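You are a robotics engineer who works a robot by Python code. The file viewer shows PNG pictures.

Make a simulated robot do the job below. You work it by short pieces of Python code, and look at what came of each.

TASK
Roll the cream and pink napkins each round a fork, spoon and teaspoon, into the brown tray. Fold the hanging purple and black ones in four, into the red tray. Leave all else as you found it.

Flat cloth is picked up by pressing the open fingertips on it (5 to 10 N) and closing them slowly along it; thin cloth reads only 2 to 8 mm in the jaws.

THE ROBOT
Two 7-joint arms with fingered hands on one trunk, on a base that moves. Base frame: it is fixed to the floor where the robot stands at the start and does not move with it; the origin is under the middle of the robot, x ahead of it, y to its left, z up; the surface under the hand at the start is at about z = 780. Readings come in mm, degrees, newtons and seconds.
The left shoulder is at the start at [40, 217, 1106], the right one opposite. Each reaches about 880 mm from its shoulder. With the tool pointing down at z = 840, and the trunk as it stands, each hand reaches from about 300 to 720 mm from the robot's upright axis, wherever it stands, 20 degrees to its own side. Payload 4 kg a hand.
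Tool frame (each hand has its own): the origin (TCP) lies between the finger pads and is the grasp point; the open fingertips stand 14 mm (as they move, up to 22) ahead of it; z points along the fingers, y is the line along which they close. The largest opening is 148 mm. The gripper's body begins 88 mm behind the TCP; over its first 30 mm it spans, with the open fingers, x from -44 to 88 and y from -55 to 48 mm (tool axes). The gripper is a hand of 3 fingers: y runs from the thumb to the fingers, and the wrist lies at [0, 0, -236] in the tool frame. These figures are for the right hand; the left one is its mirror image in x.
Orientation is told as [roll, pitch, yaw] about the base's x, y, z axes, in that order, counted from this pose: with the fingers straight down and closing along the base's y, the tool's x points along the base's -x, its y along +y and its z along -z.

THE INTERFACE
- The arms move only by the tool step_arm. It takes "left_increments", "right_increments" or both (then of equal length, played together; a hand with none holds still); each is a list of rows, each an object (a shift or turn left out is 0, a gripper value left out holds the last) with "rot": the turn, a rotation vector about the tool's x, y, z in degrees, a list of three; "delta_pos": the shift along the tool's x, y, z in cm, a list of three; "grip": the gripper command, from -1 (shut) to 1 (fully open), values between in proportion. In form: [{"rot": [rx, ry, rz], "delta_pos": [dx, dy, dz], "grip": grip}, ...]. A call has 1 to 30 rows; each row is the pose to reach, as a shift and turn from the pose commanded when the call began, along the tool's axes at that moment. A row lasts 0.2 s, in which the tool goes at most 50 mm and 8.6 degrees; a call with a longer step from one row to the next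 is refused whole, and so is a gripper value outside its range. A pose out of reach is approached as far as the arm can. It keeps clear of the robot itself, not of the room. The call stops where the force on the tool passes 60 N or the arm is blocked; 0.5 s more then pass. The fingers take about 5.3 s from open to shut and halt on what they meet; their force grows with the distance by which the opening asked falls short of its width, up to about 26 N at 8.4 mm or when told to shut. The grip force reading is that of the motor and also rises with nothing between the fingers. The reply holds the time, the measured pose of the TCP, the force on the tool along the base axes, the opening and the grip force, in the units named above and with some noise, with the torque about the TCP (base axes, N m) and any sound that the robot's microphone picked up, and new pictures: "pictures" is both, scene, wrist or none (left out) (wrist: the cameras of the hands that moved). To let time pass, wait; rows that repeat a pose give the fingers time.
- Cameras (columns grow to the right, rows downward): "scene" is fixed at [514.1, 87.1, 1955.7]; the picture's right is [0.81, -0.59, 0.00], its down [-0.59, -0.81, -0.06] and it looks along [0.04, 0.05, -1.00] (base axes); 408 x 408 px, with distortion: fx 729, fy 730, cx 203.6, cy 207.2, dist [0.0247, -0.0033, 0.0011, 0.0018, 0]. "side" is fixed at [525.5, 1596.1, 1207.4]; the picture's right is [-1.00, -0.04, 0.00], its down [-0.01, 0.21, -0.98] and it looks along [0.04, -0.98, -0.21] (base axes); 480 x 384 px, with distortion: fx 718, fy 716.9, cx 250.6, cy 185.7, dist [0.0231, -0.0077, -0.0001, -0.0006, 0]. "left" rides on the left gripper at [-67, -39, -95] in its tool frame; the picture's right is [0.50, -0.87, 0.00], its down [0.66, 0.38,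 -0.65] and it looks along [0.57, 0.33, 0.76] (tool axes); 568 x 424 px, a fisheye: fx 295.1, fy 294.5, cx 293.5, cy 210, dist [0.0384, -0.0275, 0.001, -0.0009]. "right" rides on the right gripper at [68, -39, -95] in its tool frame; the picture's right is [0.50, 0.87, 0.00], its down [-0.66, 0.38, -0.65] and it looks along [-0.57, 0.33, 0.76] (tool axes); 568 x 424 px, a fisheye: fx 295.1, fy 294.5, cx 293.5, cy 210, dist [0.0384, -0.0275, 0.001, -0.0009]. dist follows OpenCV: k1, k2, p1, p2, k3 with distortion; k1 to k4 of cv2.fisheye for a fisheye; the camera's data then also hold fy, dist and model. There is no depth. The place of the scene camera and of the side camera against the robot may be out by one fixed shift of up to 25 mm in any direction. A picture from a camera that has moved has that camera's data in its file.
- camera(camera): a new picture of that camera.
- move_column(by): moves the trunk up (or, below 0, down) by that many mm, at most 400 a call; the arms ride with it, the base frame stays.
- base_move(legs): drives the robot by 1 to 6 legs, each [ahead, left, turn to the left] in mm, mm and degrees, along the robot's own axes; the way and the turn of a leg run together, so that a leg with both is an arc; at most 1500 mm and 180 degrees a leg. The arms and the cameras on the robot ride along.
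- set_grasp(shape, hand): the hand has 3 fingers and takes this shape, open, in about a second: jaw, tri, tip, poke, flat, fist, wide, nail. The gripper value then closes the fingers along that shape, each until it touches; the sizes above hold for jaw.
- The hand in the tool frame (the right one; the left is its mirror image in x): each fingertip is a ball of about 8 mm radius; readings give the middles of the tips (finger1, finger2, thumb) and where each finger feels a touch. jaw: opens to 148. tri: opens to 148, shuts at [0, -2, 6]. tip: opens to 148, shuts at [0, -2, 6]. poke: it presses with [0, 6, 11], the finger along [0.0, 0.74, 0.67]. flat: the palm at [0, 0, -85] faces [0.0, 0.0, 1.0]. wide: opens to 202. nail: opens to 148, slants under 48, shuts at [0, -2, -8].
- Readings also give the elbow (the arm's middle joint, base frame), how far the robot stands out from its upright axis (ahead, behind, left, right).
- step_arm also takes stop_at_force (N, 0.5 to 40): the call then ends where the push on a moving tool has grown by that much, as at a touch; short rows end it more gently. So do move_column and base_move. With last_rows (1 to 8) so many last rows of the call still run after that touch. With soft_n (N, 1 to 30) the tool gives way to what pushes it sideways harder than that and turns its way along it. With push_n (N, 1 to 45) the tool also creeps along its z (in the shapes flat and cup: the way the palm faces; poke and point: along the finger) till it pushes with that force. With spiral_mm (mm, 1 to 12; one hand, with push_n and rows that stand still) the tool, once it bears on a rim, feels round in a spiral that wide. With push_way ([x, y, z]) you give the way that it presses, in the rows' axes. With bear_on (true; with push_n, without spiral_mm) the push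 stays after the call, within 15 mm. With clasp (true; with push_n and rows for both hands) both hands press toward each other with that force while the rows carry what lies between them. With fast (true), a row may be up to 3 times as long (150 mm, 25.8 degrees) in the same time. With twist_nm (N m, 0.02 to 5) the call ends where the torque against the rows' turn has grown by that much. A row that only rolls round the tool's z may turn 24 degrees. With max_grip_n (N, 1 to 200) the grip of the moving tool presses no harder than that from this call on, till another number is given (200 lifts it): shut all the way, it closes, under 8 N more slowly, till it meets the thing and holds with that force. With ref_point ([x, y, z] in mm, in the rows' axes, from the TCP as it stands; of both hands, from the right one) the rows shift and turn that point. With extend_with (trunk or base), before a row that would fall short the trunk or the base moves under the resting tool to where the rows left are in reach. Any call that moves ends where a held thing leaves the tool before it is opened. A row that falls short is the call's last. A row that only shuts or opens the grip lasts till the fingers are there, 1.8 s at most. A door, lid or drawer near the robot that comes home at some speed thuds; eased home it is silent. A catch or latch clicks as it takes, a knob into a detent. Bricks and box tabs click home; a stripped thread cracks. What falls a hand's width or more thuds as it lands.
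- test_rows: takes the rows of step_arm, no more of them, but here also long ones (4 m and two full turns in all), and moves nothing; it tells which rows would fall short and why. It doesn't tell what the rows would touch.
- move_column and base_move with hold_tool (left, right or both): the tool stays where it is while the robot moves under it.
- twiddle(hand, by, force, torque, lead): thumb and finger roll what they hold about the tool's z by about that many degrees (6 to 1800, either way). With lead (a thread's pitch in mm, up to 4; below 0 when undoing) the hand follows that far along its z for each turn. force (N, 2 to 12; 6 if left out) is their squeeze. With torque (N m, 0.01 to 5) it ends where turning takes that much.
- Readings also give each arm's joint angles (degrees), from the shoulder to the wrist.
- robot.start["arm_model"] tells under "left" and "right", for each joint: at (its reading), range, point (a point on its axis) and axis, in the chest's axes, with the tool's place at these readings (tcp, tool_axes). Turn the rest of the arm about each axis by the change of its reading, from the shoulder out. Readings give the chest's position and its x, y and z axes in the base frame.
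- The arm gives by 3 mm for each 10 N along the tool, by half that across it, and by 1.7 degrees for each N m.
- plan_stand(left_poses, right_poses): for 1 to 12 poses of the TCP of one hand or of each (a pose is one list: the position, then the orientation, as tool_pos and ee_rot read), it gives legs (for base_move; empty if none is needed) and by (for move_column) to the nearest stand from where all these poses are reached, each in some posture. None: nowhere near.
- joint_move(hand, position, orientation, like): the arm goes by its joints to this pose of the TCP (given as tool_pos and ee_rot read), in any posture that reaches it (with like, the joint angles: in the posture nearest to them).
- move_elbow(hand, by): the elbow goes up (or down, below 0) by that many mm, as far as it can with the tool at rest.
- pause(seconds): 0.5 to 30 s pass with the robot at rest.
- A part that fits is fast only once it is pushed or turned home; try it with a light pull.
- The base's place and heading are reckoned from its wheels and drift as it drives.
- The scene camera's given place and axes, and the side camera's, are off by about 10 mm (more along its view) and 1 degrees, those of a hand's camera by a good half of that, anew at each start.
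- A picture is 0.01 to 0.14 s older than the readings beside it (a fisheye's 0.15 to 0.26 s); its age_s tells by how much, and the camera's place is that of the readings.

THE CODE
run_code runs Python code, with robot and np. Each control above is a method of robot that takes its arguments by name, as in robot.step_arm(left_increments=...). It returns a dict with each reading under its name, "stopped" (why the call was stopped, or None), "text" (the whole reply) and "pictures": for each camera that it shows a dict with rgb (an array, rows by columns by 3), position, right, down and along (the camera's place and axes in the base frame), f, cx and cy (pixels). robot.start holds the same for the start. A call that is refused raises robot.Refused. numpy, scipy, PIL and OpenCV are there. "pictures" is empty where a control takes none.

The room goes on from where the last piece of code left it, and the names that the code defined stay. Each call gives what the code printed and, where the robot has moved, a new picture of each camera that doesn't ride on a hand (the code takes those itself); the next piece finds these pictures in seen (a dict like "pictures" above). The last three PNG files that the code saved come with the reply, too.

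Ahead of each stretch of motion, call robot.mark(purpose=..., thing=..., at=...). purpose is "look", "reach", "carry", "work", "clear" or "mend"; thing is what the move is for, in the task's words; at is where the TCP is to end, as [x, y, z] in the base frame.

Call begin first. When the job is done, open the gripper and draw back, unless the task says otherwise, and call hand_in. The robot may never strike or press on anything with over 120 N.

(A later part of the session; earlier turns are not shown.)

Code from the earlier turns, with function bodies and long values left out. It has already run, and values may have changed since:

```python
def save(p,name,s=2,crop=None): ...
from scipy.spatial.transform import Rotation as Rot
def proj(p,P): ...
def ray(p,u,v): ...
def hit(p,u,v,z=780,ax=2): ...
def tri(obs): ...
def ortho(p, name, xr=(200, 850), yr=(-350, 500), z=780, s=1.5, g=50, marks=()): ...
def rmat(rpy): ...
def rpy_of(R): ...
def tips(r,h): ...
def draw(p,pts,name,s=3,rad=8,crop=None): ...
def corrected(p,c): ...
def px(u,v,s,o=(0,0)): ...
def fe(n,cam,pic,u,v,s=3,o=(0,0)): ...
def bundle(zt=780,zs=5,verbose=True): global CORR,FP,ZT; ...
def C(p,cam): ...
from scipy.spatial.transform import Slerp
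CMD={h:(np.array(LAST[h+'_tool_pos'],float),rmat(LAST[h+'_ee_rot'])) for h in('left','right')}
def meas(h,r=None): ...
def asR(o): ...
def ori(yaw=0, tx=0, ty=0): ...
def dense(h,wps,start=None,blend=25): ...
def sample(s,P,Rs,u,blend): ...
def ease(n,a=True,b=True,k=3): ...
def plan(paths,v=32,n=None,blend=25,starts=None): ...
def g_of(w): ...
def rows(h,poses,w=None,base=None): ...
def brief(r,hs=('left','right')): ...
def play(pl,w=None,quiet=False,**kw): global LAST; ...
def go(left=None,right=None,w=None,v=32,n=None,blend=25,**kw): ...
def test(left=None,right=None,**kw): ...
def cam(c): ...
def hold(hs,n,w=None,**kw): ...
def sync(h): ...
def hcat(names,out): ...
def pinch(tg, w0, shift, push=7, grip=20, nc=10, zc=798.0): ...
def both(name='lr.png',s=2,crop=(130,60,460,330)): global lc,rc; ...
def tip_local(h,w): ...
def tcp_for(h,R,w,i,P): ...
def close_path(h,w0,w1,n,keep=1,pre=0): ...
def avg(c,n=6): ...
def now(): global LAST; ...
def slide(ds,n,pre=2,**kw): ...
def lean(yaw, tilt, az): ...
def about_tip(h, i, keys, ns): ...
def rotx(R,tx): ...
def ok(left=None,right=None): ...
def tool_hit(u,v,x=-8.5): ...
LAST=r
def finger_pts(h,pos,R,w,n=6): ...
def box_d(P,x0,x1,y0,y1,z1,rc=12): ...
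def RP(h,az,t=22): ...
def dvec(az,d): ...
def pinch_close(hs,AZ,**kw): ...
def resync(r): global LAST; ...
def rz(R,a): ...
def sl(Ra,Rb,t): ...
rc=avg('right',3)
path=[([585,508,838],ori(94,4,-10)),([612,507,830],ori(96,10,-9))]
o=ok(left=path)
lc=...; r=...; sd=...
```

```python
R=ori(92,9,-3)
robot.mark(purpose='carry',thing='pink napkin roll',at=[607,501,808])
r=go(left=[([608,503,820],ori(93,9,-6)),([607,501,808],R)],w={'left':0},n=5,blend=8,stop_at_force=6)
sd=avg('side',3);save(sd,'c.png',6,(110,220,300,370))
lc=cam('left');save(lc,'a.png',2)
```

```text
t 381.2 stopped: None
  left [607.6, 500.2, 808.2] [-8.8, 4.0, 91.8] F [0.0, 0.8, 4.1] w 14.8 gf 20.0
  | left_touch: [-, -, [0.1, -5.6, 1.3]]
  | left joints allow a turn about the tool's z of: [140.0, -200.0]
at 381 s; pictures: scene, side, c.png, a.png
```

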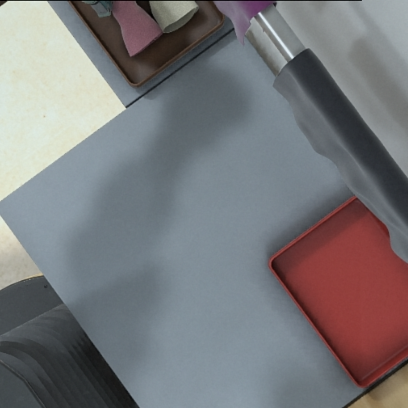

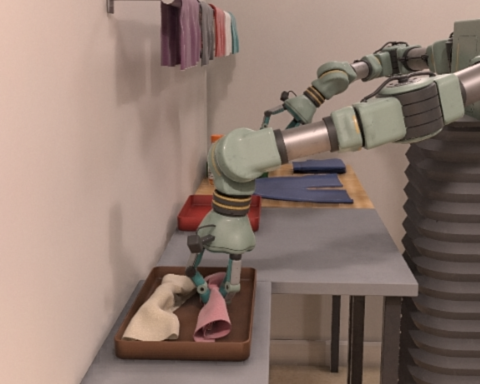

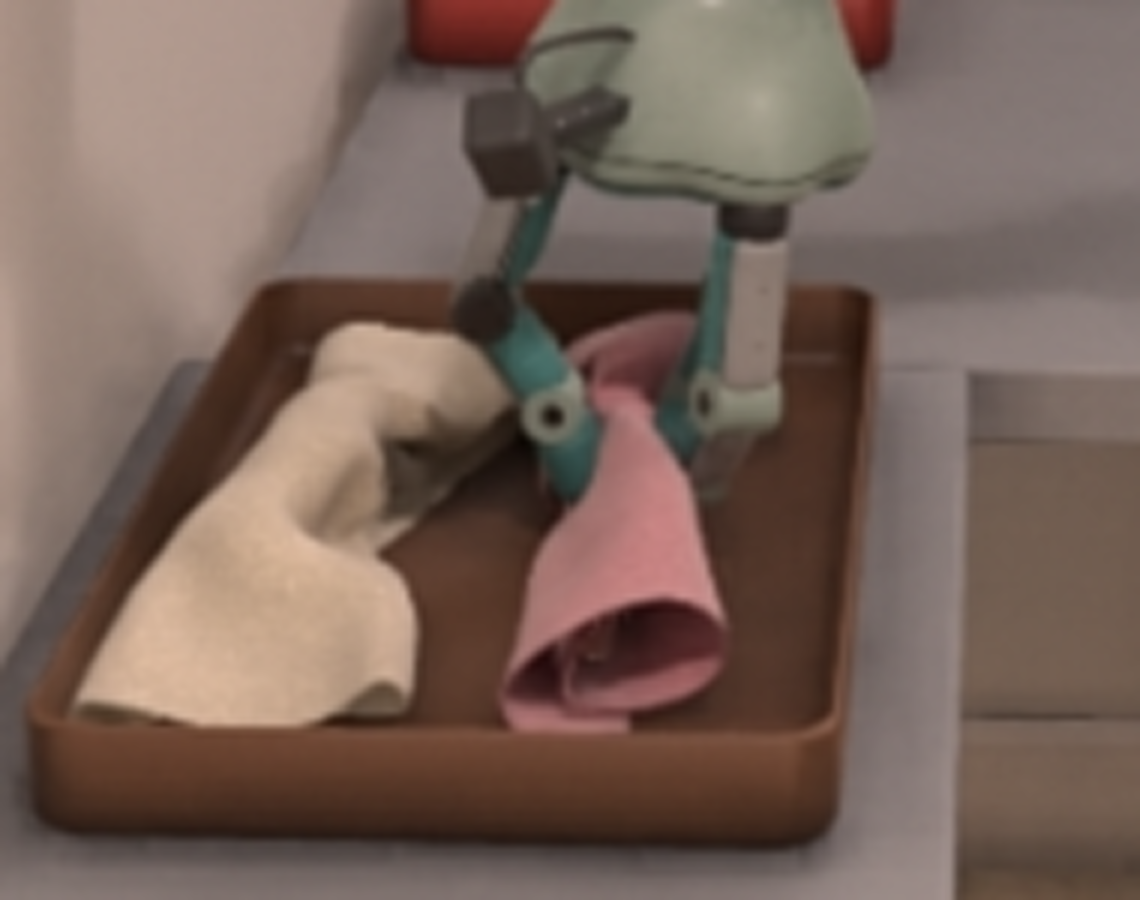

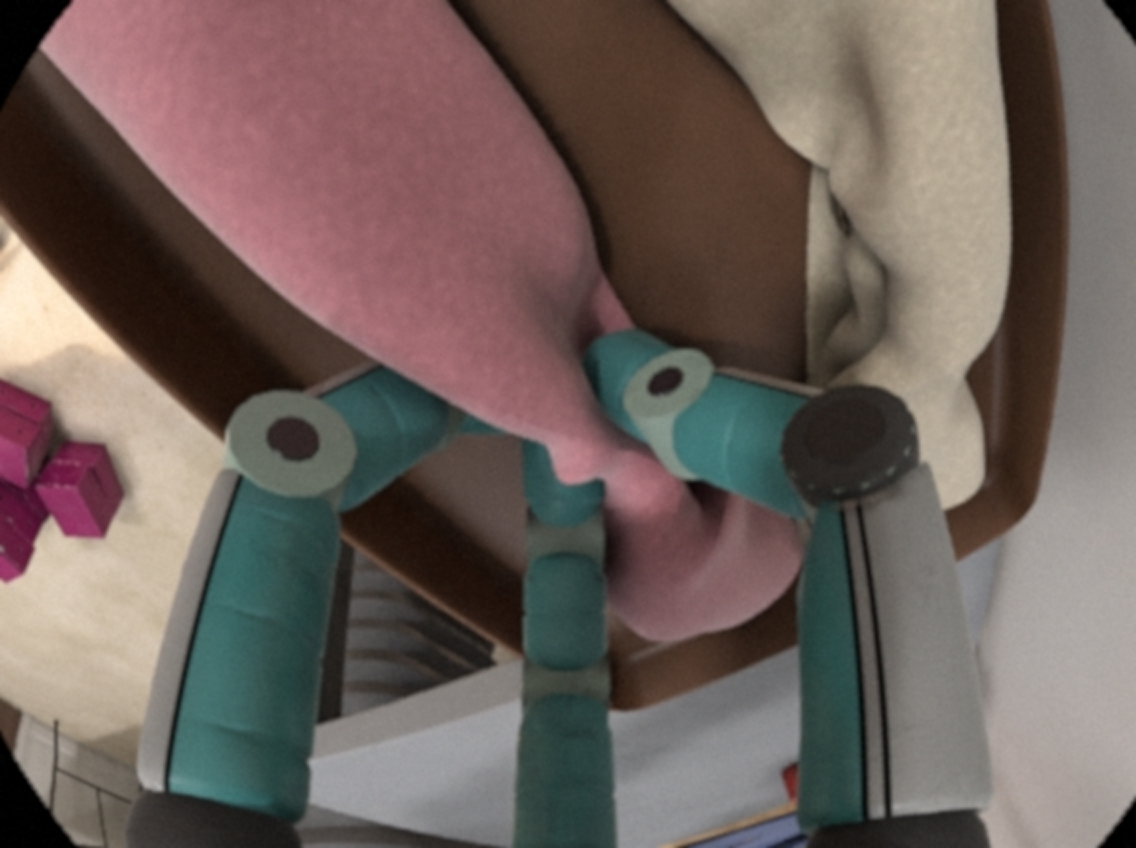

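```python
robot.mark(purpose='clear',thing='pink napkin roll',at=[598,503,862])
ps=[(np.array([607-0.4*i,501,z],float),R) for i,z in enumerate((809,810,811,811,812,812))]
r=play({'left':ps},{'left':[14,24,34,44,52,58]},max_grip_n=26,quiet=True)
r=go(left=[([596,503,864],R)],w={'left':58},v=16)
lc=avg('left',3);save(lc,'a.png',2)
sd=avg('side',4);save(sd,'c.png',6,(110,220,300,370))
ortho(lc,'b.png',(520,760),(330,700),800,2.5)
```

```text
t 385.3 stopped: None
  left [597.0, 502.1, 861.3] [-9.0, 3.5, 91.7] F [0.6, 0.1, 0.6] w 56.2 gf 0.2
  | left joints allow a turn about the tool's z of: [150.0, -200.0]
at 385 s; pictures: scene, side, a.png, c.png, b.png
```

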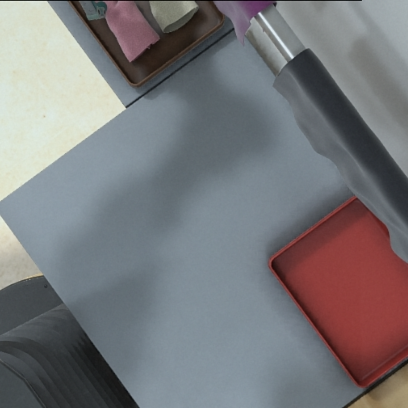

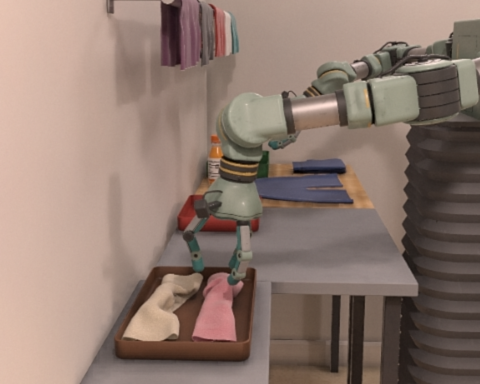

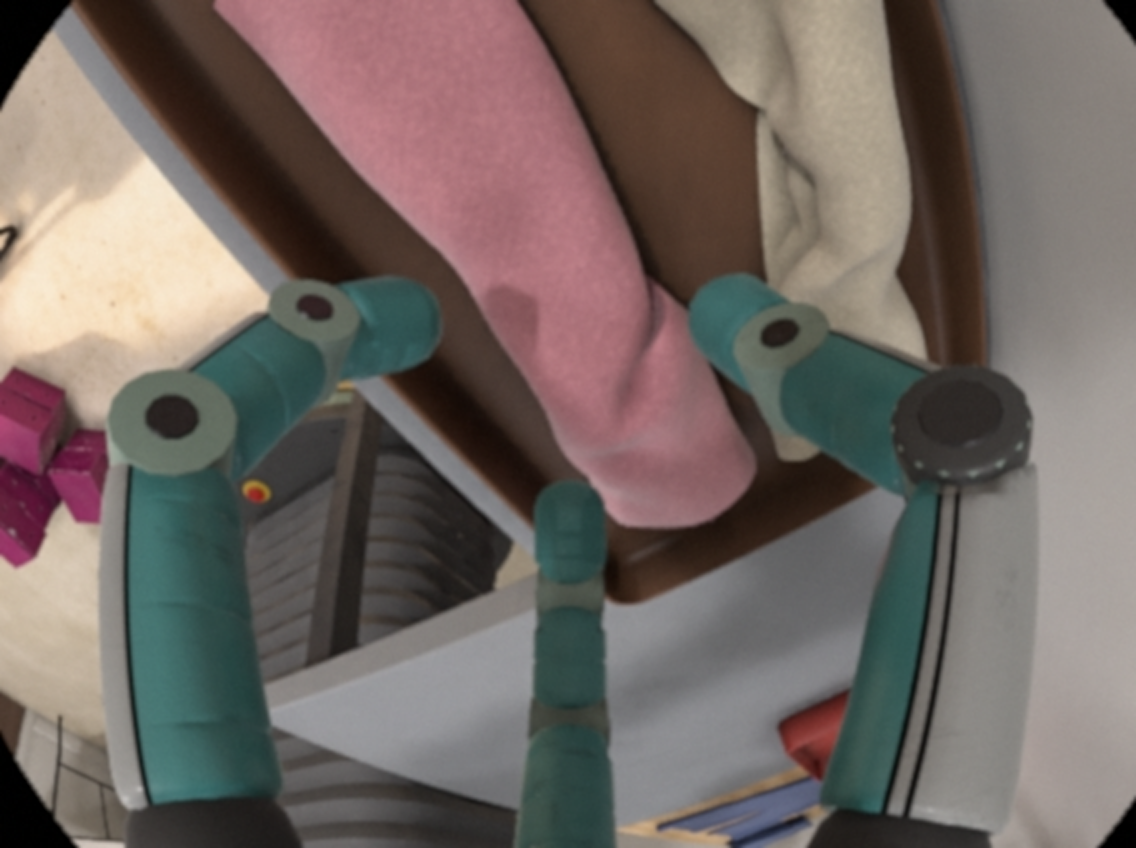

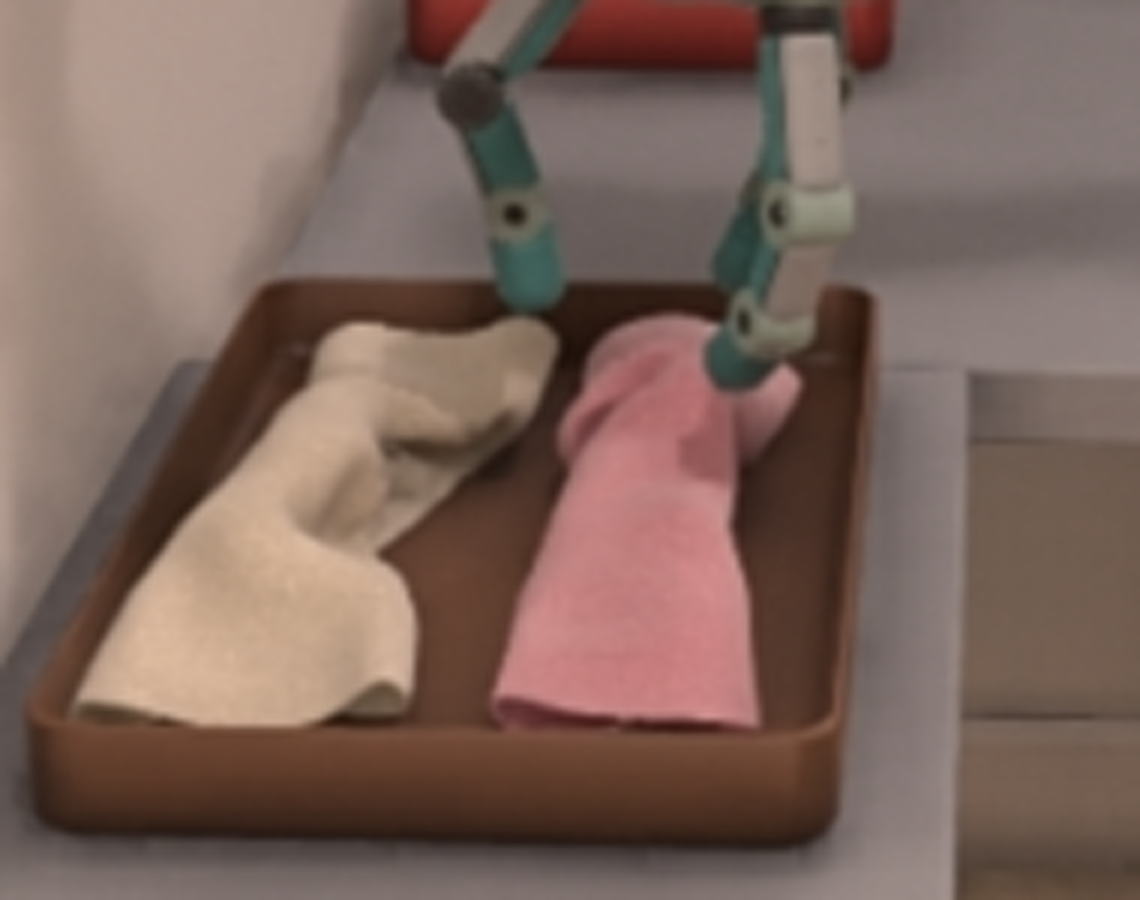

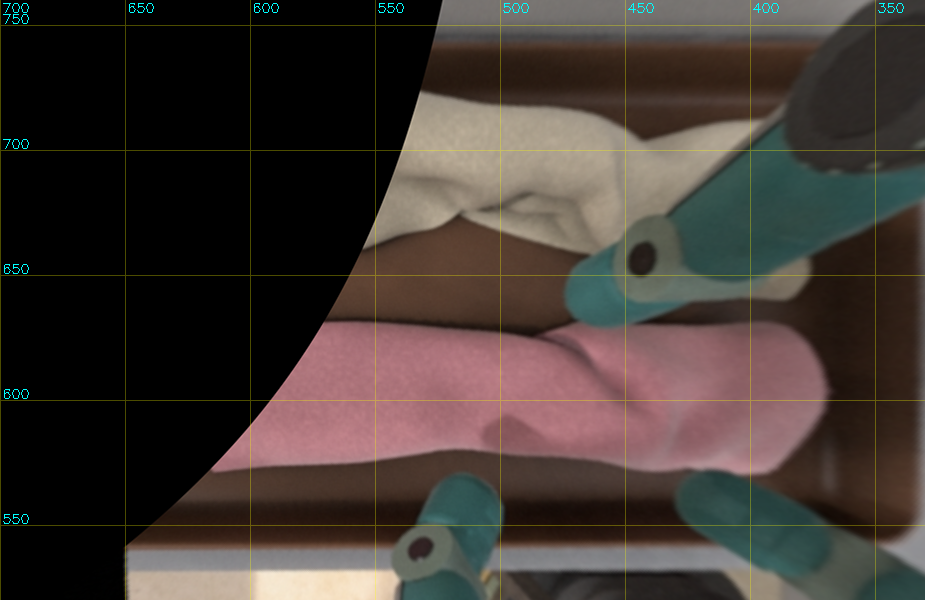

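```python
sd=avg('side',8);save(sd,'a.png',10,(145,0,255,85))
sc=avg('scene',8);save(sc,'b.png',5,(200,0,408,290))
print(LAST['text'])
print({h:[(j['at'],j['range']) for j in (robot.start['arm_model'][h]['joints'] if 'joints' in robot.start['arm_model'][h] else [])] for h in('left','right')})
print(robot.start['arm_model']['left'])
```

```text
clock: 385.3
left_tool_pos: [597.0, 502.1, 861.3]
left_ee_rot: [-9.0, 3.5, 91.7]
left_ft_force: [0.6, 0.1, 0.6]
left_wrist_torque: [-0.01, 0.12, -0.02]
left_width: 56.2
left_grip_force: 0.2
left_shape: jaw
left_fingertips: [[-32.3, 19.2, 5.3], [31.7, 17.8, 5.8], [0.1, -36.7, 5.3]]
left_joint angles: [80.2, 52.9, -89.5, 53.9, -111.7, 84.6, -22.3]
left_elbow: [281.0, 490.0, 1142.0]
right_tool_pos: [529.6, -344.2, 950.2]
right_ee_rot: [-45.6, 0.2, 100.2]
right_ft_force: [3.2, 1.3, -1.2]
right_wrist_torque: [-0.19, 0.26, -0.11]
right_width: 43.7
right_grip_force: 0.1
right_shape: jaw
right_fingertips: [[26.0, 14.5, 6.6], [-26.5, 14.8, 5.6], [0.4, -30.5, 6.2]]
right_joint angles: [78.9, 75.5, -90.7, 124.3, -150.8, 58.4, 39.3]
right_elbow: [158.0, -563.0, 1160.0]
left joints allow a turn about the tool's z of: [150.0, -200.0]
trunk travel left (down, up): [-353.0, 152.0]
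robot x, y, heading: [-1.4, 2.6, 0.2]
stands out: [660.0, 280.0, 600.0, 630.0]
chest position: [4.7, 0.1, 1182.4]
chest axes: [[1.0, 0.0, -0.004], [0.0, 1.0, -0.0001], [0.004, 0.0001, 1.0]]
{'left': [], 'right': []}
{'at': [91.73, 65.43, -74.41, 98.3, -137.73, 135.81, -107.52], 'range': [[-66.0, 170.0], [-23.0, 147.0], [-147.0, 147.0], [2.0, 144.0], [-164.0, 164.0], [-164.0, 164.0], [-172.0, 172.0]], 'point': [[35.2, 144.8, 1.2], [35.2, 215.0, 1.3], [80.7, 314.6, 3.0], [213.0, 535.1, 16.0], [299.9, 513.5, 43.8], [450.5, 413.7, 99.1], [450.9, 413.8, 44.1]], 'axis': [[0.0, -1.0, -0.0014], [-0.0346, -0.0014, 0.9994], [-0.4155, -0.9094, -0.0157], [0.2775, -0.1104, -0.9544], [-0.7971, 0.528, -0.2928], [-0.2642, 0.8252, 0.4992], [-0.0075, -0.0012, 1.0]], 'slides': [False, False, False, False, False, False, False], 'tcp': [452.3, 414.0, -136.6], 'tool_axes': [[-1.0, 0.0003, -0.0075], [0.0003, 1.0, 0.0012], [0.0075, 0.0012, -1.0]]}
at 385 s; pictures: a.png, b.png
```

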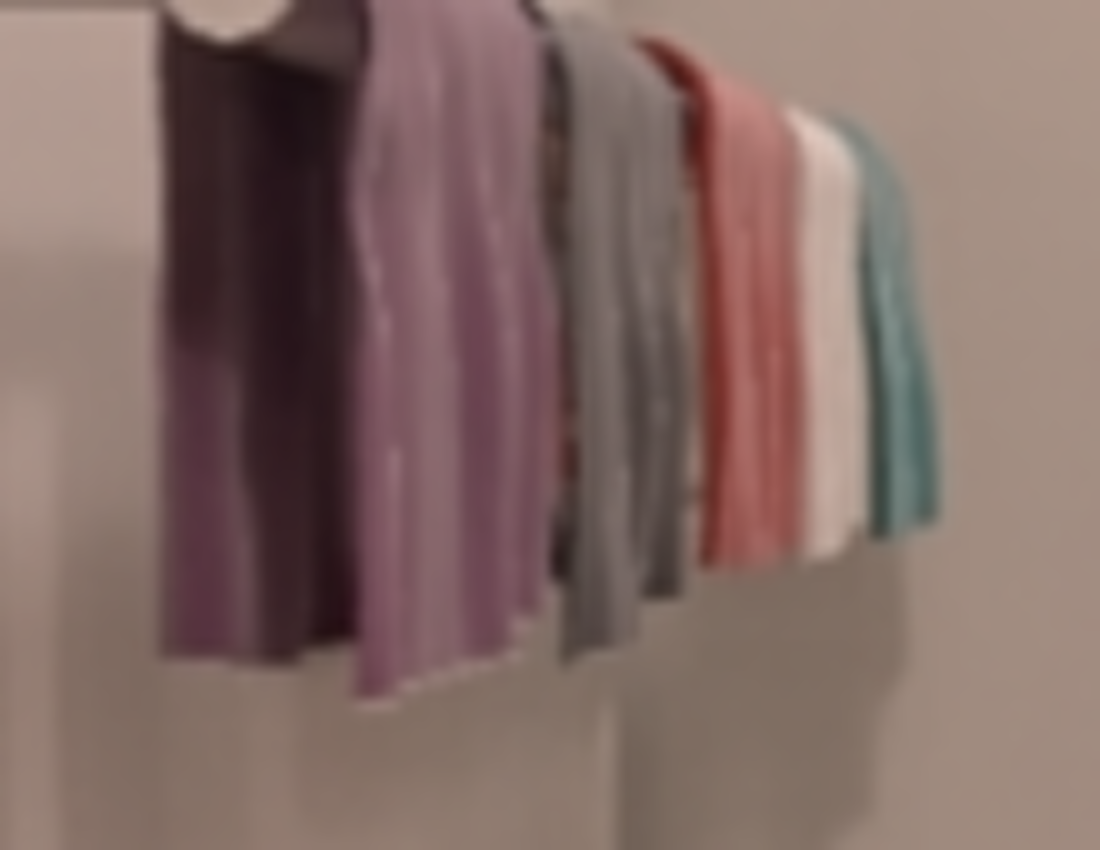

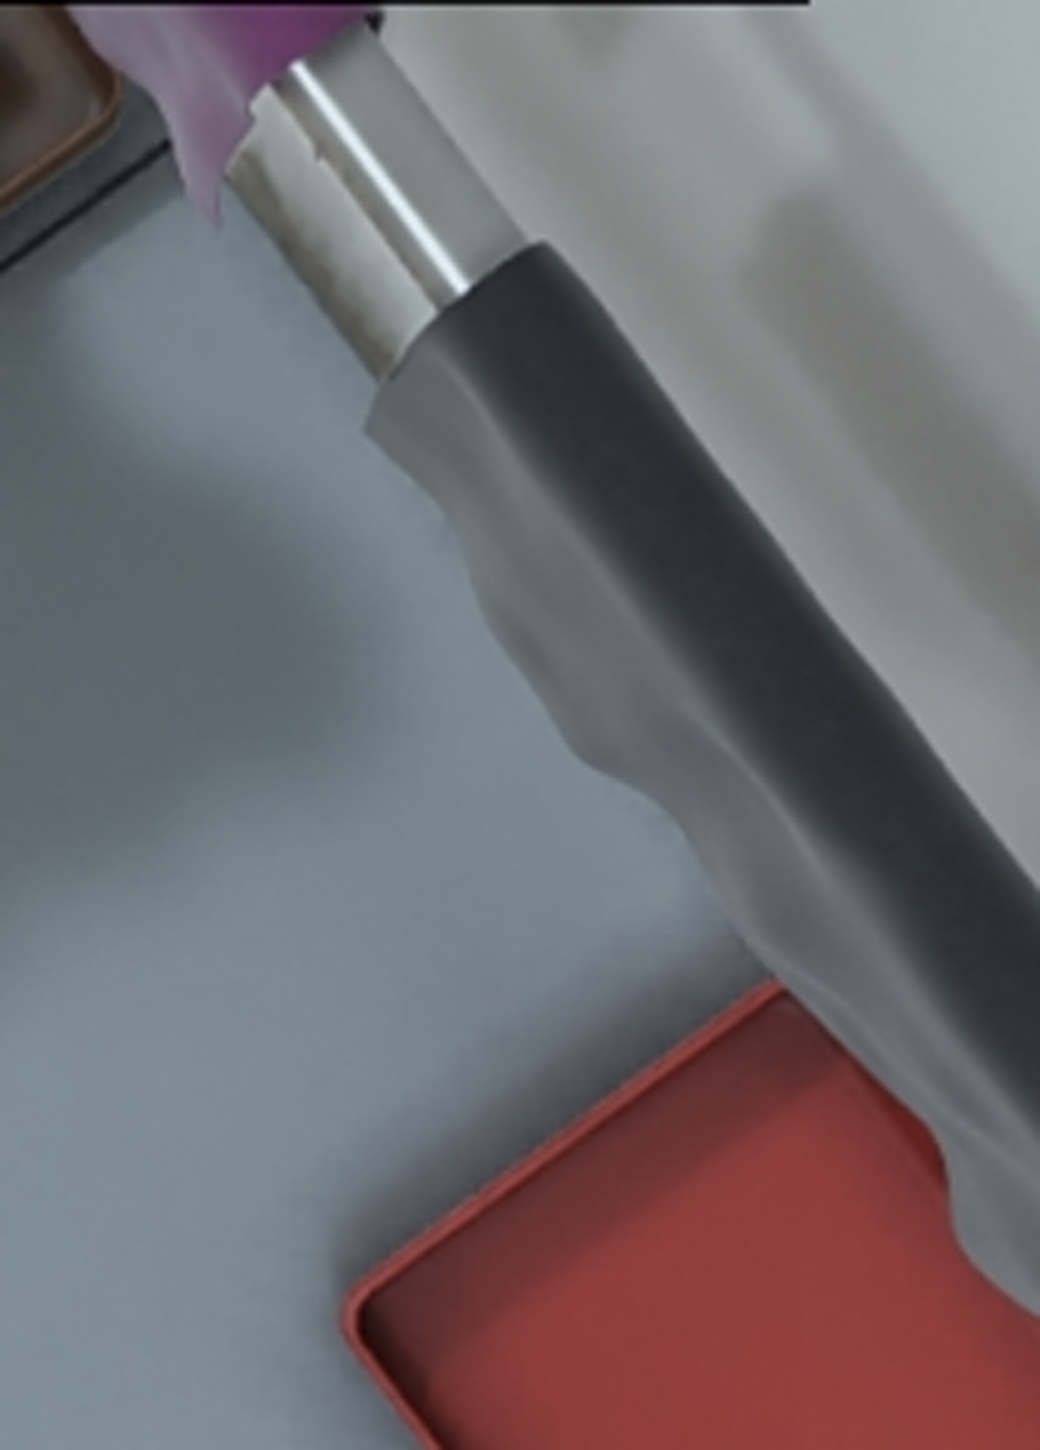

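```python
def tri2(obs):
    A=np.zeros((3,3));b=np.zeros(3)
    for p,(u,v) in obs:
        d=ray(p,u,v);d=d/np.linalg.norm(d);M=np.eye(3)-np.outer(d,d);A+=M;b+=M@p['position']
    X=np.linalg.solve(A,b)
    return X,[round(float(np.linalg.norm(np.cross(X-p['position'],ray(p,*uv)/np.linalg.norm(ray(p,*uv))))),1) for p,uv in obs]
print('purple R front',tri2([(sc,px(218,228,5,(200,0))),(sd,px(540,612,10,(145,0)))]))
print('black L front',tri2([(sc,px(366,428,5,(200,0))),(sd,px(563,665,10,(145,0)))]))
for y in(480,500):print('purple L front',hit(sd,*px(355,705,10,(145,0)),y,1).round(0),'back',hit(sd,*px(163,658,10,(145,0)),y,1).round(0))
print('black R front',hit(sd,*px(683,597,10,(145,0)),-90,1).round(0),'red L',hit(sd,*px(703,567,10,(145,0)),-130,1).round(0))
def aim(az,el,n=(1,0,0)):
    # fingers point along azimuth az, elevation el; tool y (thumb -> fingers) as near n as it can be
    d=np.array([np.cos(np.radians(el))*np.cos(np.radians(az)),np.cos(np.radians(el))*np.sin(np.radians(az)),np.sin(np.radians(el))])
    n=np.array(n,float);y=n-(n@d)*d;y/=np.linalg.norm(y)
    return np.stack([np.cross(y,d),y,d],1)
print(aim(0,-45,(0,0,-1)).round(2),ori(90,45).round(2))
```

```text
purple R front (array([ 658.97672293,  231.78570207, 1175.26046432]), [1.1, 1.1])
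black L front (array([ 660.82173746,  178.33244105, 1163.59273947]), [0.8, 0.8])
purple L front [ 662.  480. 1168.] back [ 691.  480. 1175.]
purple L front [ 659.  500. 1169.] back [ 688.  500. 1176.]
black R front [ 662.  -90. 1170.] red L [ 661. -130. 1176.]
[[ 0.   -0.71  0.71]
 [-1.    0.    0.  ]
 [-0.   -0.71 -0.71]] [[-0.   -0.71  0.71]
 [-1.    0.    0.  ]
 [-0.   -0.71 -0.71]]
at 385 s; pictures: none, as the robot has not moved
```

```python
def up(az,el): return aim(az,el,(np.sin(np.radians(el))*np.cos(np.radians(az)),np.sin(np.radians(el))*np.sin(np.radians(az)),-np.cos(np.radians(el))))
def pinch_tcp(P,R): return np.array(P,float)-R@np.array([0,-2,6.])
for azr,el in((35,50),(40,48),(45,45),(30,42)):
    RLp=aim(-30,el);RRp=aim(azr,el)
    pL=pinch_tcp([660,482,1181],RLp);pR=pinch_tcp([659,245,1188],RRp)
    L=[([600,500,900],up(-20,-45)),([610,495,1020],up(-28,0)),(pL-[8,-12,40],RLp),(pL,RLp)]
    Rr=[([570,-100,1000],up(25,-25)),([600,120,1060],up(azr,10)),(pR-[8,12,40],RRp),(pR,RRp)]
    print(azr,el,ok(L,Rr)[1].split('\n')[0][:500])
```

```text
35 50 left hand would fall short: row 3 (row 3: joint 7 at its end (1 is at the shoulder); short by 4.0 mm and 2.0 degrees; another posture of the arm reaches the last pose; with extend_with the robot looks for a place from which the rows are in reach)
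40 48 right hand would fall short: row 1, 2, 3, 4 (row 1: joint 5 at its end (1 is at the shoulder); short by 153.0 mm and 15.0 degrees; another posture of the arm reaches the last pose; with extend_with the robot looks for a place from which the rows are in reach)
45 45 right hand would fall short: row 1, 2, 3, 4 (row 1: joint 5 at its end (1 is at the shoulder); short by 153.0 mm and 15.0 degrees; another posture of the arm reaches the last pose; with extend_with the robot looks for a place from which the rows are in reach)
30 42 right hand would fall short: row 1, 2, 3, 4 (row 1: joint 5 at its end (1 is at the shoulder); short by 153.0 mm and 15.0 degrees; another posture of the arm reaches the last pose; with extend_with the robot looks for a place from which the rows are in reach)
at 385 s; pictures: scene, side
```

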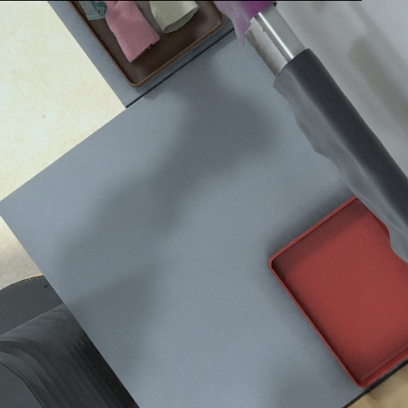

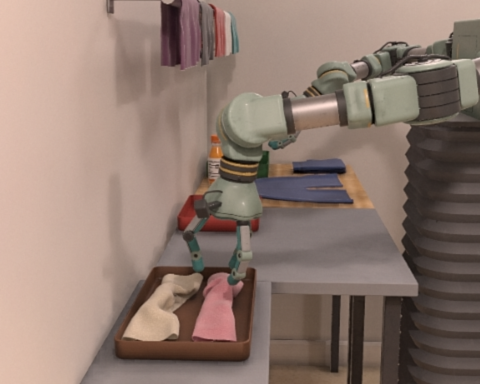

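```python
AM=robot.start['arm_model']
def chest():
    return np.array(LAST['chest position']),np.array(LAST['chest axes']).T
def fk(h,q,c=None):
    m=AM[h];cp,cR=c or chest()
    R=np.eye(3);t=np.zeros(3);pts=[];axs=[]
    for i in range(7):
        a=np.array(m['axis'][i]);a=a/np.linalg.norm(a);p=np.array(m['point'][i])
        pts.append(cp+cR@(R@p+t));axs.append(cR@R@a)
        Ri=Rot.from_rotvec(a*np.radians(q[i]-m['at'][i])).as_matrix()
        t=t+R@(p-Ri@p);R=R@Ri
    return cp+cR@(R@np.array(m['tcp'])+t),cR@R@np.array(m['tool_axes']).T,np.array(pts),np.array(axs)
for h in('left','right'):
    p,R_,pts,_=fk(h,LAST[h+'_joint angles']);print(h,p.round(1),meas(h)[0],np.degrees(Rot.from_matrix(R_.T@meas(h)[1]).magnitude()).round(1),pts[3].round(0),AM[h]['range'])
def ik_step(h,q,p,R,c=None,q0=None,it=25):
    q=np.array(q,float)
    for _ in range(it):
        pp,RR_,pts,axs=fk(h,q,c)
        e=np.r_[(p-pp)/300,Rot.from_matrix(R@RR_.T).as_rotvec()]
        J=np.vstack([np.cross(axs,pp-pts).T/300,axs.T])
        Ji=J.T@np.linalg.inv(J@J.T+1e-4*np.eye(6));dq=Ji@e
        if q0 is not None:
            g=np.zeros(7);g[2]=np.radians(q0-q[2])*0.3;dq+=(np.eye(7)-Ji@J)@g
        q+=np.degrees(np.clip(dq,-.2,.2))
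        if np.linalg.norm(e)<1e-3 and np.abs(dq).max()<2e-3:break
    return q,np.linalg.norm(e[:3])*300
def sim(h,wps,q=None,start=None,c=None,q3=-90,n=12,show=True):
    q=np.array(q if q is not None else LAST[h+'_joint angles'],float);cur=start or CMD[h];out=[]
    lo,hi=np.array(AM[h]['range']).T;worst=1e9;jump=0
    for p,R in wps:
        p=np.array(p,float);R=asR(R);S=Slerp([0,1],Rot.from_matrix([cur[1],R]))
        for k in range(1,n+1):
            t=k/n;qn,e=ik_step(h,q,cur[0]*(1-t)+p*t,S(t).as_matrix(),c,q3);jump=max(jump,np.abs(qn-q).max());q=qn
            worst=min(worst,np.minimum(q-lo,hi-q).min())
        cur=(p,R);out.append(q.round(0))
        if show: print('  ',h,p.round(0),q.round(0),'err',round(e,1),'elbow',fk(h,q,c)[2][3].round(0))
    return out,worst,jump
RLp=aim(-30,50);RRp=aim(35,50)
pL=pinch_tcp([660,482,1181],RLp);pR=pinch_tcp([659,245,1188],RRp)
L=[([600,500,900],up(-20,-45)),([610,495,1020],up(-28,0)),(pL-[8,-12,40],RLp),(pL,RLp)]
Rr=[([570,-100,1000],up(25,-25)),([600,120,1060],up(35,10)),(pR-[8,12,40],RRp),(pR,RRp)]
print(sim('left',L)[1:]);print(sim('right',Rr)[1:])
```

```text
left [593.2 500.7 865. ] [597.  502.1 861.3] 0.2 [ 281.  488. 1143.] [[-66.0, 170.0], [-23.0, 147.0], [-147.0, 147.0], [2.0, 144.0], [-164.0, 164.0], [-164.0, 164.0], [-172.0, 172.0]]
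right [ 525.3 -345.3  952.2] [ 529.6 -344.2  950.2] 0.1 [ 158. -564. 1159.] [[-66.0, 170.0], [-23.0, 147.0], [-147.0, 147.0], [2.0, 144.0], [-164.0, 164.0], [-164.0, 164.0], [-172.0, 172.0]]
   left [600. 500. 900.] [ 73.  72. -89.  78. -81.  36. -36.] err 0.0 elbow [ 175.  553. 1144.]
   left [ 610.  495. 1020.] [  65.   75.  -89.   72.   24.   45. -143.] err 0.0 elbow [ 150.  561. 1133.]
   left [ 650.  496. 1135.] [  64.   45.  -90.   27.   36.  105. -205.] err 0.0 elbow [ 290.  454. 1064.]
   left [ 658.  484. 1175.] [  69.   50.  -90.   40.   40.   96. -207.] err 0.0 elbow [ 278.  478. 1091.]
(np.float64(-34.67799046026383), np.float64(12.951453000487255))
   right [ 570. -100. 1000.] [  76.   46.  -90.  127. -185.   69.   57.] err 0.0 elbow [ 306. -460. 1115.]
   right [ 600.  120. 1060.] [  65.   16.  -89.  103. -234.   62.   82.] err 0.0 elbow [ 367. -289. 1034.]
   right [ 650.  230. 1142.] [  66.  -26.  -91.   19. -302.   81.  102.] err 0.0 elbow [ 327.  -31. 1053.]
   right [ 658.  242. 1182.] [  70.  -28.  -90.   17. -298.   76.  103.] err 0.0 elbow [ 330.  -21. 1076.]
(np.float64(-137.58307529827465), np.float64(20.69201098898215))
at 385 s; pictures: none, as the robot has not moved
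```

```python
def seq_all(RLp,RRp,pL,pR):
    L=[([560,505,900],sl(CMD['left'][1],RLp,.35)),([570,520,1080],sl(CMD['left'][1],RLp,.85)),(pL+[-8,38,0],RLp),(pL,RLp),
       ([560,470,1180],up(-35,-25)),([480,430,1120],up(-35,-25)),([575,12,1060],up(-35,-30)),([700,12,915],up(-25,-45)),([585,12,830],up(-30,-60))]
    Rr=[([540,-150,1050],sl(CMD['right'][1],RRp,.5)),([580,120,1170],RRp),(pR+[-8,-32,0],RRp),(pR,RRp),
       ([560,236,1180],up(42,-28)),([480,196,1120],up(42,-30)),([575,-222,1060],up(25,-30)),([700,-222,915],up(20,-45)),([585,-222,820],up(20,-60))]
    return L,Rr
RLp=aim(-42,-20);RRp=aim(50,-20)
pL=pinch_tcp([660,482,1181],RLp);pR=pinch_tcp([659,245,1188],RRp)
L,Rr=seq_all(RLp,RRp,pL,pR)
print(sim('left',L)[1:]);print(sim('right',Rr)[1:])
print(ok(L,Rr)[1].split('\n')[0][:600])
```

```text
left [560. 505. 900.] [  76.   76.  -90.   95. -127.   51.  -29.] err 0.0 elbow [ 156.  562. 1155.]
   left [ 570.  520. 1080.] [  88.   84.  -89.   80.  -48.   46. -168.] err 0.0 elbow [ 107.  575. 1182.]
   left [ 649.  525. 1184.] [ 100.   54.  -91.   20.  -56.   96. -217.] err 0.0 elbow [ 274.  494. 1226.]
   left [ 657.  487. 1184.] [ 100.   60.  -90.   42.  -52.   79. -203.] err 0.0 elbow [ 243.  518. 1220.]
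   left [ 560.  470. 1180.] [106.  82. -90.  84. -67.  60. -58.] err 0.0 elbow [ 116.  573. 1206.]
   left [ 480.  430. 1120.] [ 98.  96. -91. 108. -67.  46. -49.] err 0.0 elbow [  30.  581. 1182.]
   left [ 575.   12. 1060.] [  89.   36.  -90.  121. -162.   66.   50.] err 0.0 elbow [ 354.  403. 1180.]
   left [700.  12. 915.] [  79.   19.  -91.   79. -148.   58.   34.] err 0.0 elbow [ 388.  308. 1117.]
   left [585.  12. 830.] [  72.   22.  -91.   93. -150.   73.   29.] err 0.0 elbow [ 373.  324. 1075.]
(np.float64(-45.03616359005025), np.float64(17.016798081268348))
   right [ 540. -150. 1050.] [  83.   57.  -91.  136. -179.   68.    4.] err 0.0 elbow [ 264. -507. 1155.]
   right [ 580.  120. 1170.] [ 100.   22.  -91.  107. -150.   46.  -54.] err 0.0 elbow [ 385. -324. 1245.]
   right [ 649.  208. 1191.] [ 101.    5.  -91.   78. -133.   37.  -67.] err 0.0 elbow [ 400. -220. 1253.]
   right [ 657.  240. 1191.] [ 101.   -1.  -90.   70. -131.   36.  -71.] err 0.0 elbow [ 399. -183. 1250.]
   right [ 560.  236. 1180.] [ 105.   -1.  -89.   92. -148.   66.   51.] err 0.0 elbow [ 391. -182. 1280.]
   right [ 480.  196. 1120.] [ 102.    3.  -91.  115. -162.   81.   61.] err 0.0 elbow [ 398. -210. 1259.]
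   right [ 575. -222. 1060.] [  90.   64.  -91.  124. -150.   52.   41.] err 0.0 elbow [ 225. -534. 1181.]
   right [ 700. -222.  915.] [  79.   43.  -91.   85. -135.   48.   23.] err 0.0 elbow [ 323. -444. 1127.]
   right [ 585. -222.  820.] [  70.   47.  -91.  100. -144.   63.   26.] err 0.0 elbow [ 294. -465. 1091.]
(np.float64(-15.480324246790133), np.float64(12.427994267158027))
left hand would fall short: row 3, 4, 5 (row 3: joint 7 at its end (1 is at the shoulder); short by 83.0 mm and 15.0 degrees; another posture of the arm reaches the last pose; with extend_with the robot looks for a place from which the rows are in reach)
at 385 s; pictures: scene, side
```

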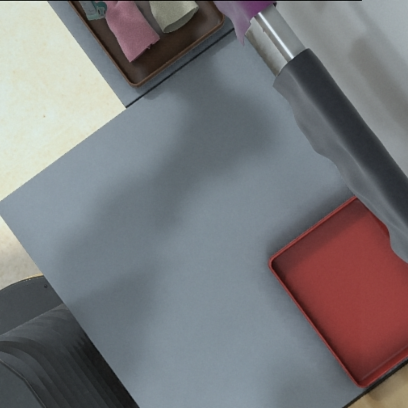

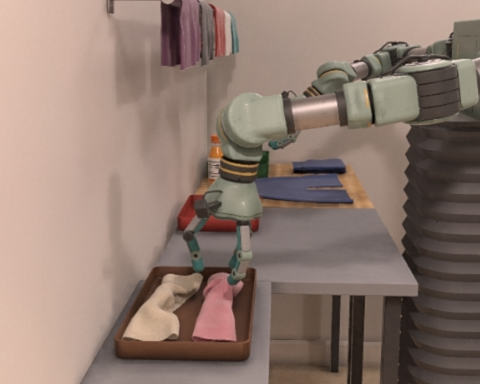

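```python
def roll(R,a): return R@Rot.from_rotvec([0,0,np.radians(a)]).as_matrix()
for s in(60,-60):
    RLp=roll(aim(-42,-20),s)
    q,e=ik_step('left',[100,60,-90,42,-52,79,-203],pinch_tcp([660,480,1181],RLp),RLp,None,-90,60);print(s,q.round(0),(tip_local('left',44)@RLp.T).round(0).tolist())
```

```text
60 [ 100.   61.  -89.   44.  -53.   78. -262.] [[-6.0, -25.0, 16.0], [25.0, 14.0, 8.0], [-6.0, -1.0, -30.0]]
-60 [ 100.   61.  -91.   43.  -51.   78. -142.] [[25.0, 14.0, 8.0], [-6.0, -1.0, -30.0], [-6.0, -25.0, 16.0]]
at 385 s; pictures: none, as the robot has not moved
```

```python
RLp=roll(aim(-42,-20),-62);RRp=aim(50,-20)
pL=pinch_tcp([659,480,1181],RLp);pR=pinch_tcp([659,247,1188],RRp)
L=[([565,505,905],sl(CMD['left'][1],RLp,.35)),([580,525,1090],sl(CMD['left'][1],RLp,.88)),(pL+[-45,42,0],RLp)]
Rr=[([545,-170,1040],sl(CMD['right'][1],RRp,.35)),([580,110,1160],sl(CMD['right'][1],RRp,.9)),(pR+[-50,-42,0],RRp)]
print(sim('left',L+[(pL+[-5,35,0],RLp),(pL,RLp)])[1:]);print(sim('right',Rr)[1:])
pl=plan({'left':L,'right':Rr},36,None,40);print(len(pl['left']))
o=ok(pl['left'][:30],pl['right'][:30]);print(o[1][:400])
o2=ok(L+[(pL+[-5,35,0],RLp),(pL,RLp)],Rr+[(pR+[-8,-32,0],RRp),(pR,RRp)]);print(o2[1][:400])
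for h in pl:
    W=[p-236*R_[:,2] for p,R_ in pl[h]];print(h,'wrist max x',max(w[0] for w in W).round(0))
```

```text
left [565. 505. 905.] [  78.   74.  -90.   84. -103.   54.  -31.] err 0.0 elbow [ 168.  558. 1158.]
   left [ 580.  525. 1090.] [  91.   79.  -90.   68.  -51.   61. -124.] err 0.0 elbow [ 140.  568. 1186.]
   left [ 610.  527. 1182.] [ 101.   67.  -90.   44.  -54.   84. -144.] err 0.0 elbow [ 206.  540. 1216.]
   left [ 650.  520. 1182.] [ 100.   56.  -90.   25.  -55.   92. -152.] err 0.0 elbow [ 266.  501. 1224.]
   left [ 655.  485. 1182.] [ 100.   61.  -90.   44.  -52.   78. -140.] err 0.0 elbow [ 239.  521. 1218.]
(np.float64(19.861410948741934), np.float64(8.965619457414391))
   right [ 545. -170. 1040.] [  85.   56.  -91.  136. -177.   77.   17.] err 0.0 elbow [ 270. -502. 1161.]
   right [ 580.  110. 1160.] [  99.   22.  -91.  111. -161.   55.  -38.] err 0.0 elbow [ 387. -324. 1235.]
   right [ 607.  200. 1191.] [ 102.    8.  -91.   90. -144.   44.  -57.] err 0.0 elbow [ 397. -241. 1261.]
(np.float64(-15.471489023180482), np.float64(5.9913219562819116))
21
right hand would fall short: row 5, 6, 7, 8, 9, 10, 11, 12, 13, 14, 15, 16, 17, 18, 19, 20, 21 (row 5: joint 5 at its end (1 is at the shoulder); short by 35.0 mm and 8.0 degrees; another posture of the arm reaches the last pose; with extend_with the robot looks for a place from which the rows are in reach)
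left fingertips at the last pose, as now bent (base frame): [[642.0, 548.0, 1188.0], [601.0
right hand would fall short: row 1, 2, 3, 4, 5 (row 1: joint 5 at its end (1 is at the shoulder); short by 115.0 mm and 27.0 degrees; another posture of the arm reaches the last pose; with extend_with the robot looks for a place from which the rows are in reach)
left fingertips at the last pose, as now bent (base frame): [[687.0, 506.0, 1188.0], [646.0, 485.0, 1144.0], [648.0, 456.0, 1200.0]]
righ
left wrist max x 554.0
right wrist max x 464.0
at 385 s; pictures: scene, side
```

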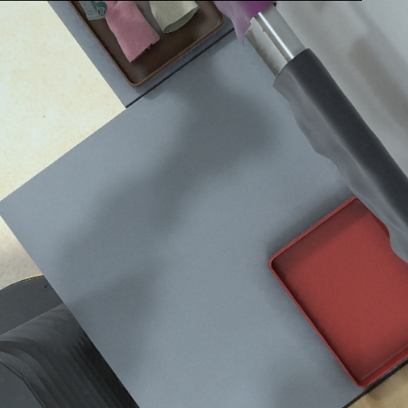

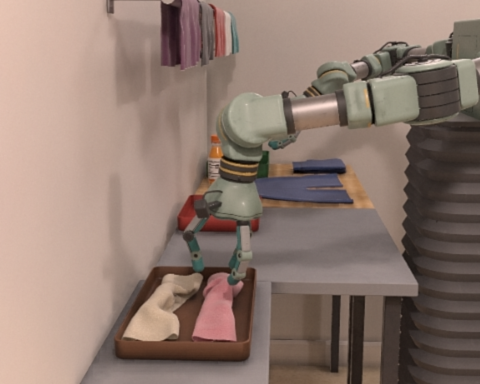

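```python
Rr=[([590,-225,1005],up(42,-40)),([598,40,1130],sl(up(55,-28),RRp,.55)),(pR+[-50,-42,0],RRp)]
print(sim('right',Rr)[1:])
pl=plan({'left':L,'right':Rr},36,None,40);print(len(pl['left']))
o=ok(pl['left'][:30],pl['right'][:30]);print(o[1][:300])
if o[0]:
    robot.mark(purpose='reach',thing='purple napkin',at=[float(v) for v in (pL+[-45,42,0]).round(0)])
    r=play(pl,{'left':44,'right':44})
    lc=avg('left',3);rc=avg('right',3);save(lc,'a.png',2);save(rc,'b.png',2)
    sd=avg('side',4);save(sd,'c.png',6,(140,0,320,130))
```

```text
right [ 590. -225. 1005.] [  86.   61.  -90.  107. -109.   44.   -5.] err 0.0 elbow [ 241. -524. 1170.]
   right [ 598.   40. 1130.] [  97.   32.  -91.  108. -137.   41.  -22.] err 0.0 elbow [ 363. -386. 1221.]
   right [ 607.  200. 1191.] [ 102.    8.  -91.   90. -144.   44.  -57.] err 0.0 elbow [ 397. -241. 1261.]
(np.float64(15.860906841572756), np.float64(5.0265124074809755))
22
every row is in reach
left fingertips at the last pose, as now bent (base frame): [[642.0, 548.0, 1188.0], [601.0, 527.0, 1144.0], [603.0, 498.0, 1200.0]]
right fingertips at the last pose, as now bent (base frame): [[622.0, 207.0, 1215.0], [622.0, 185.0, 1168.0], [586.0, 220.0, 1180.0]]
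t 391.0 stopped: None
  left [611.4, 528.1, 1180.0] [-61.4, -44.7, 26.8] F [1.7, 1.4, 1.3] w 43.2 gf 0.1
  right [605.9, 200.0, 1189.8] [37.6, 64.6, -89.7] F [4.9, 1.0, -2.2] w 43.7 gf 0.0
  | left joints allow a turn about the tool's z of: [30.0, -320.0]
  | right joints allow a turn about the tool's z of: [280.0, -170.0]
at 391 s; pictures: scene, side, a.png, b.png, c.png
```

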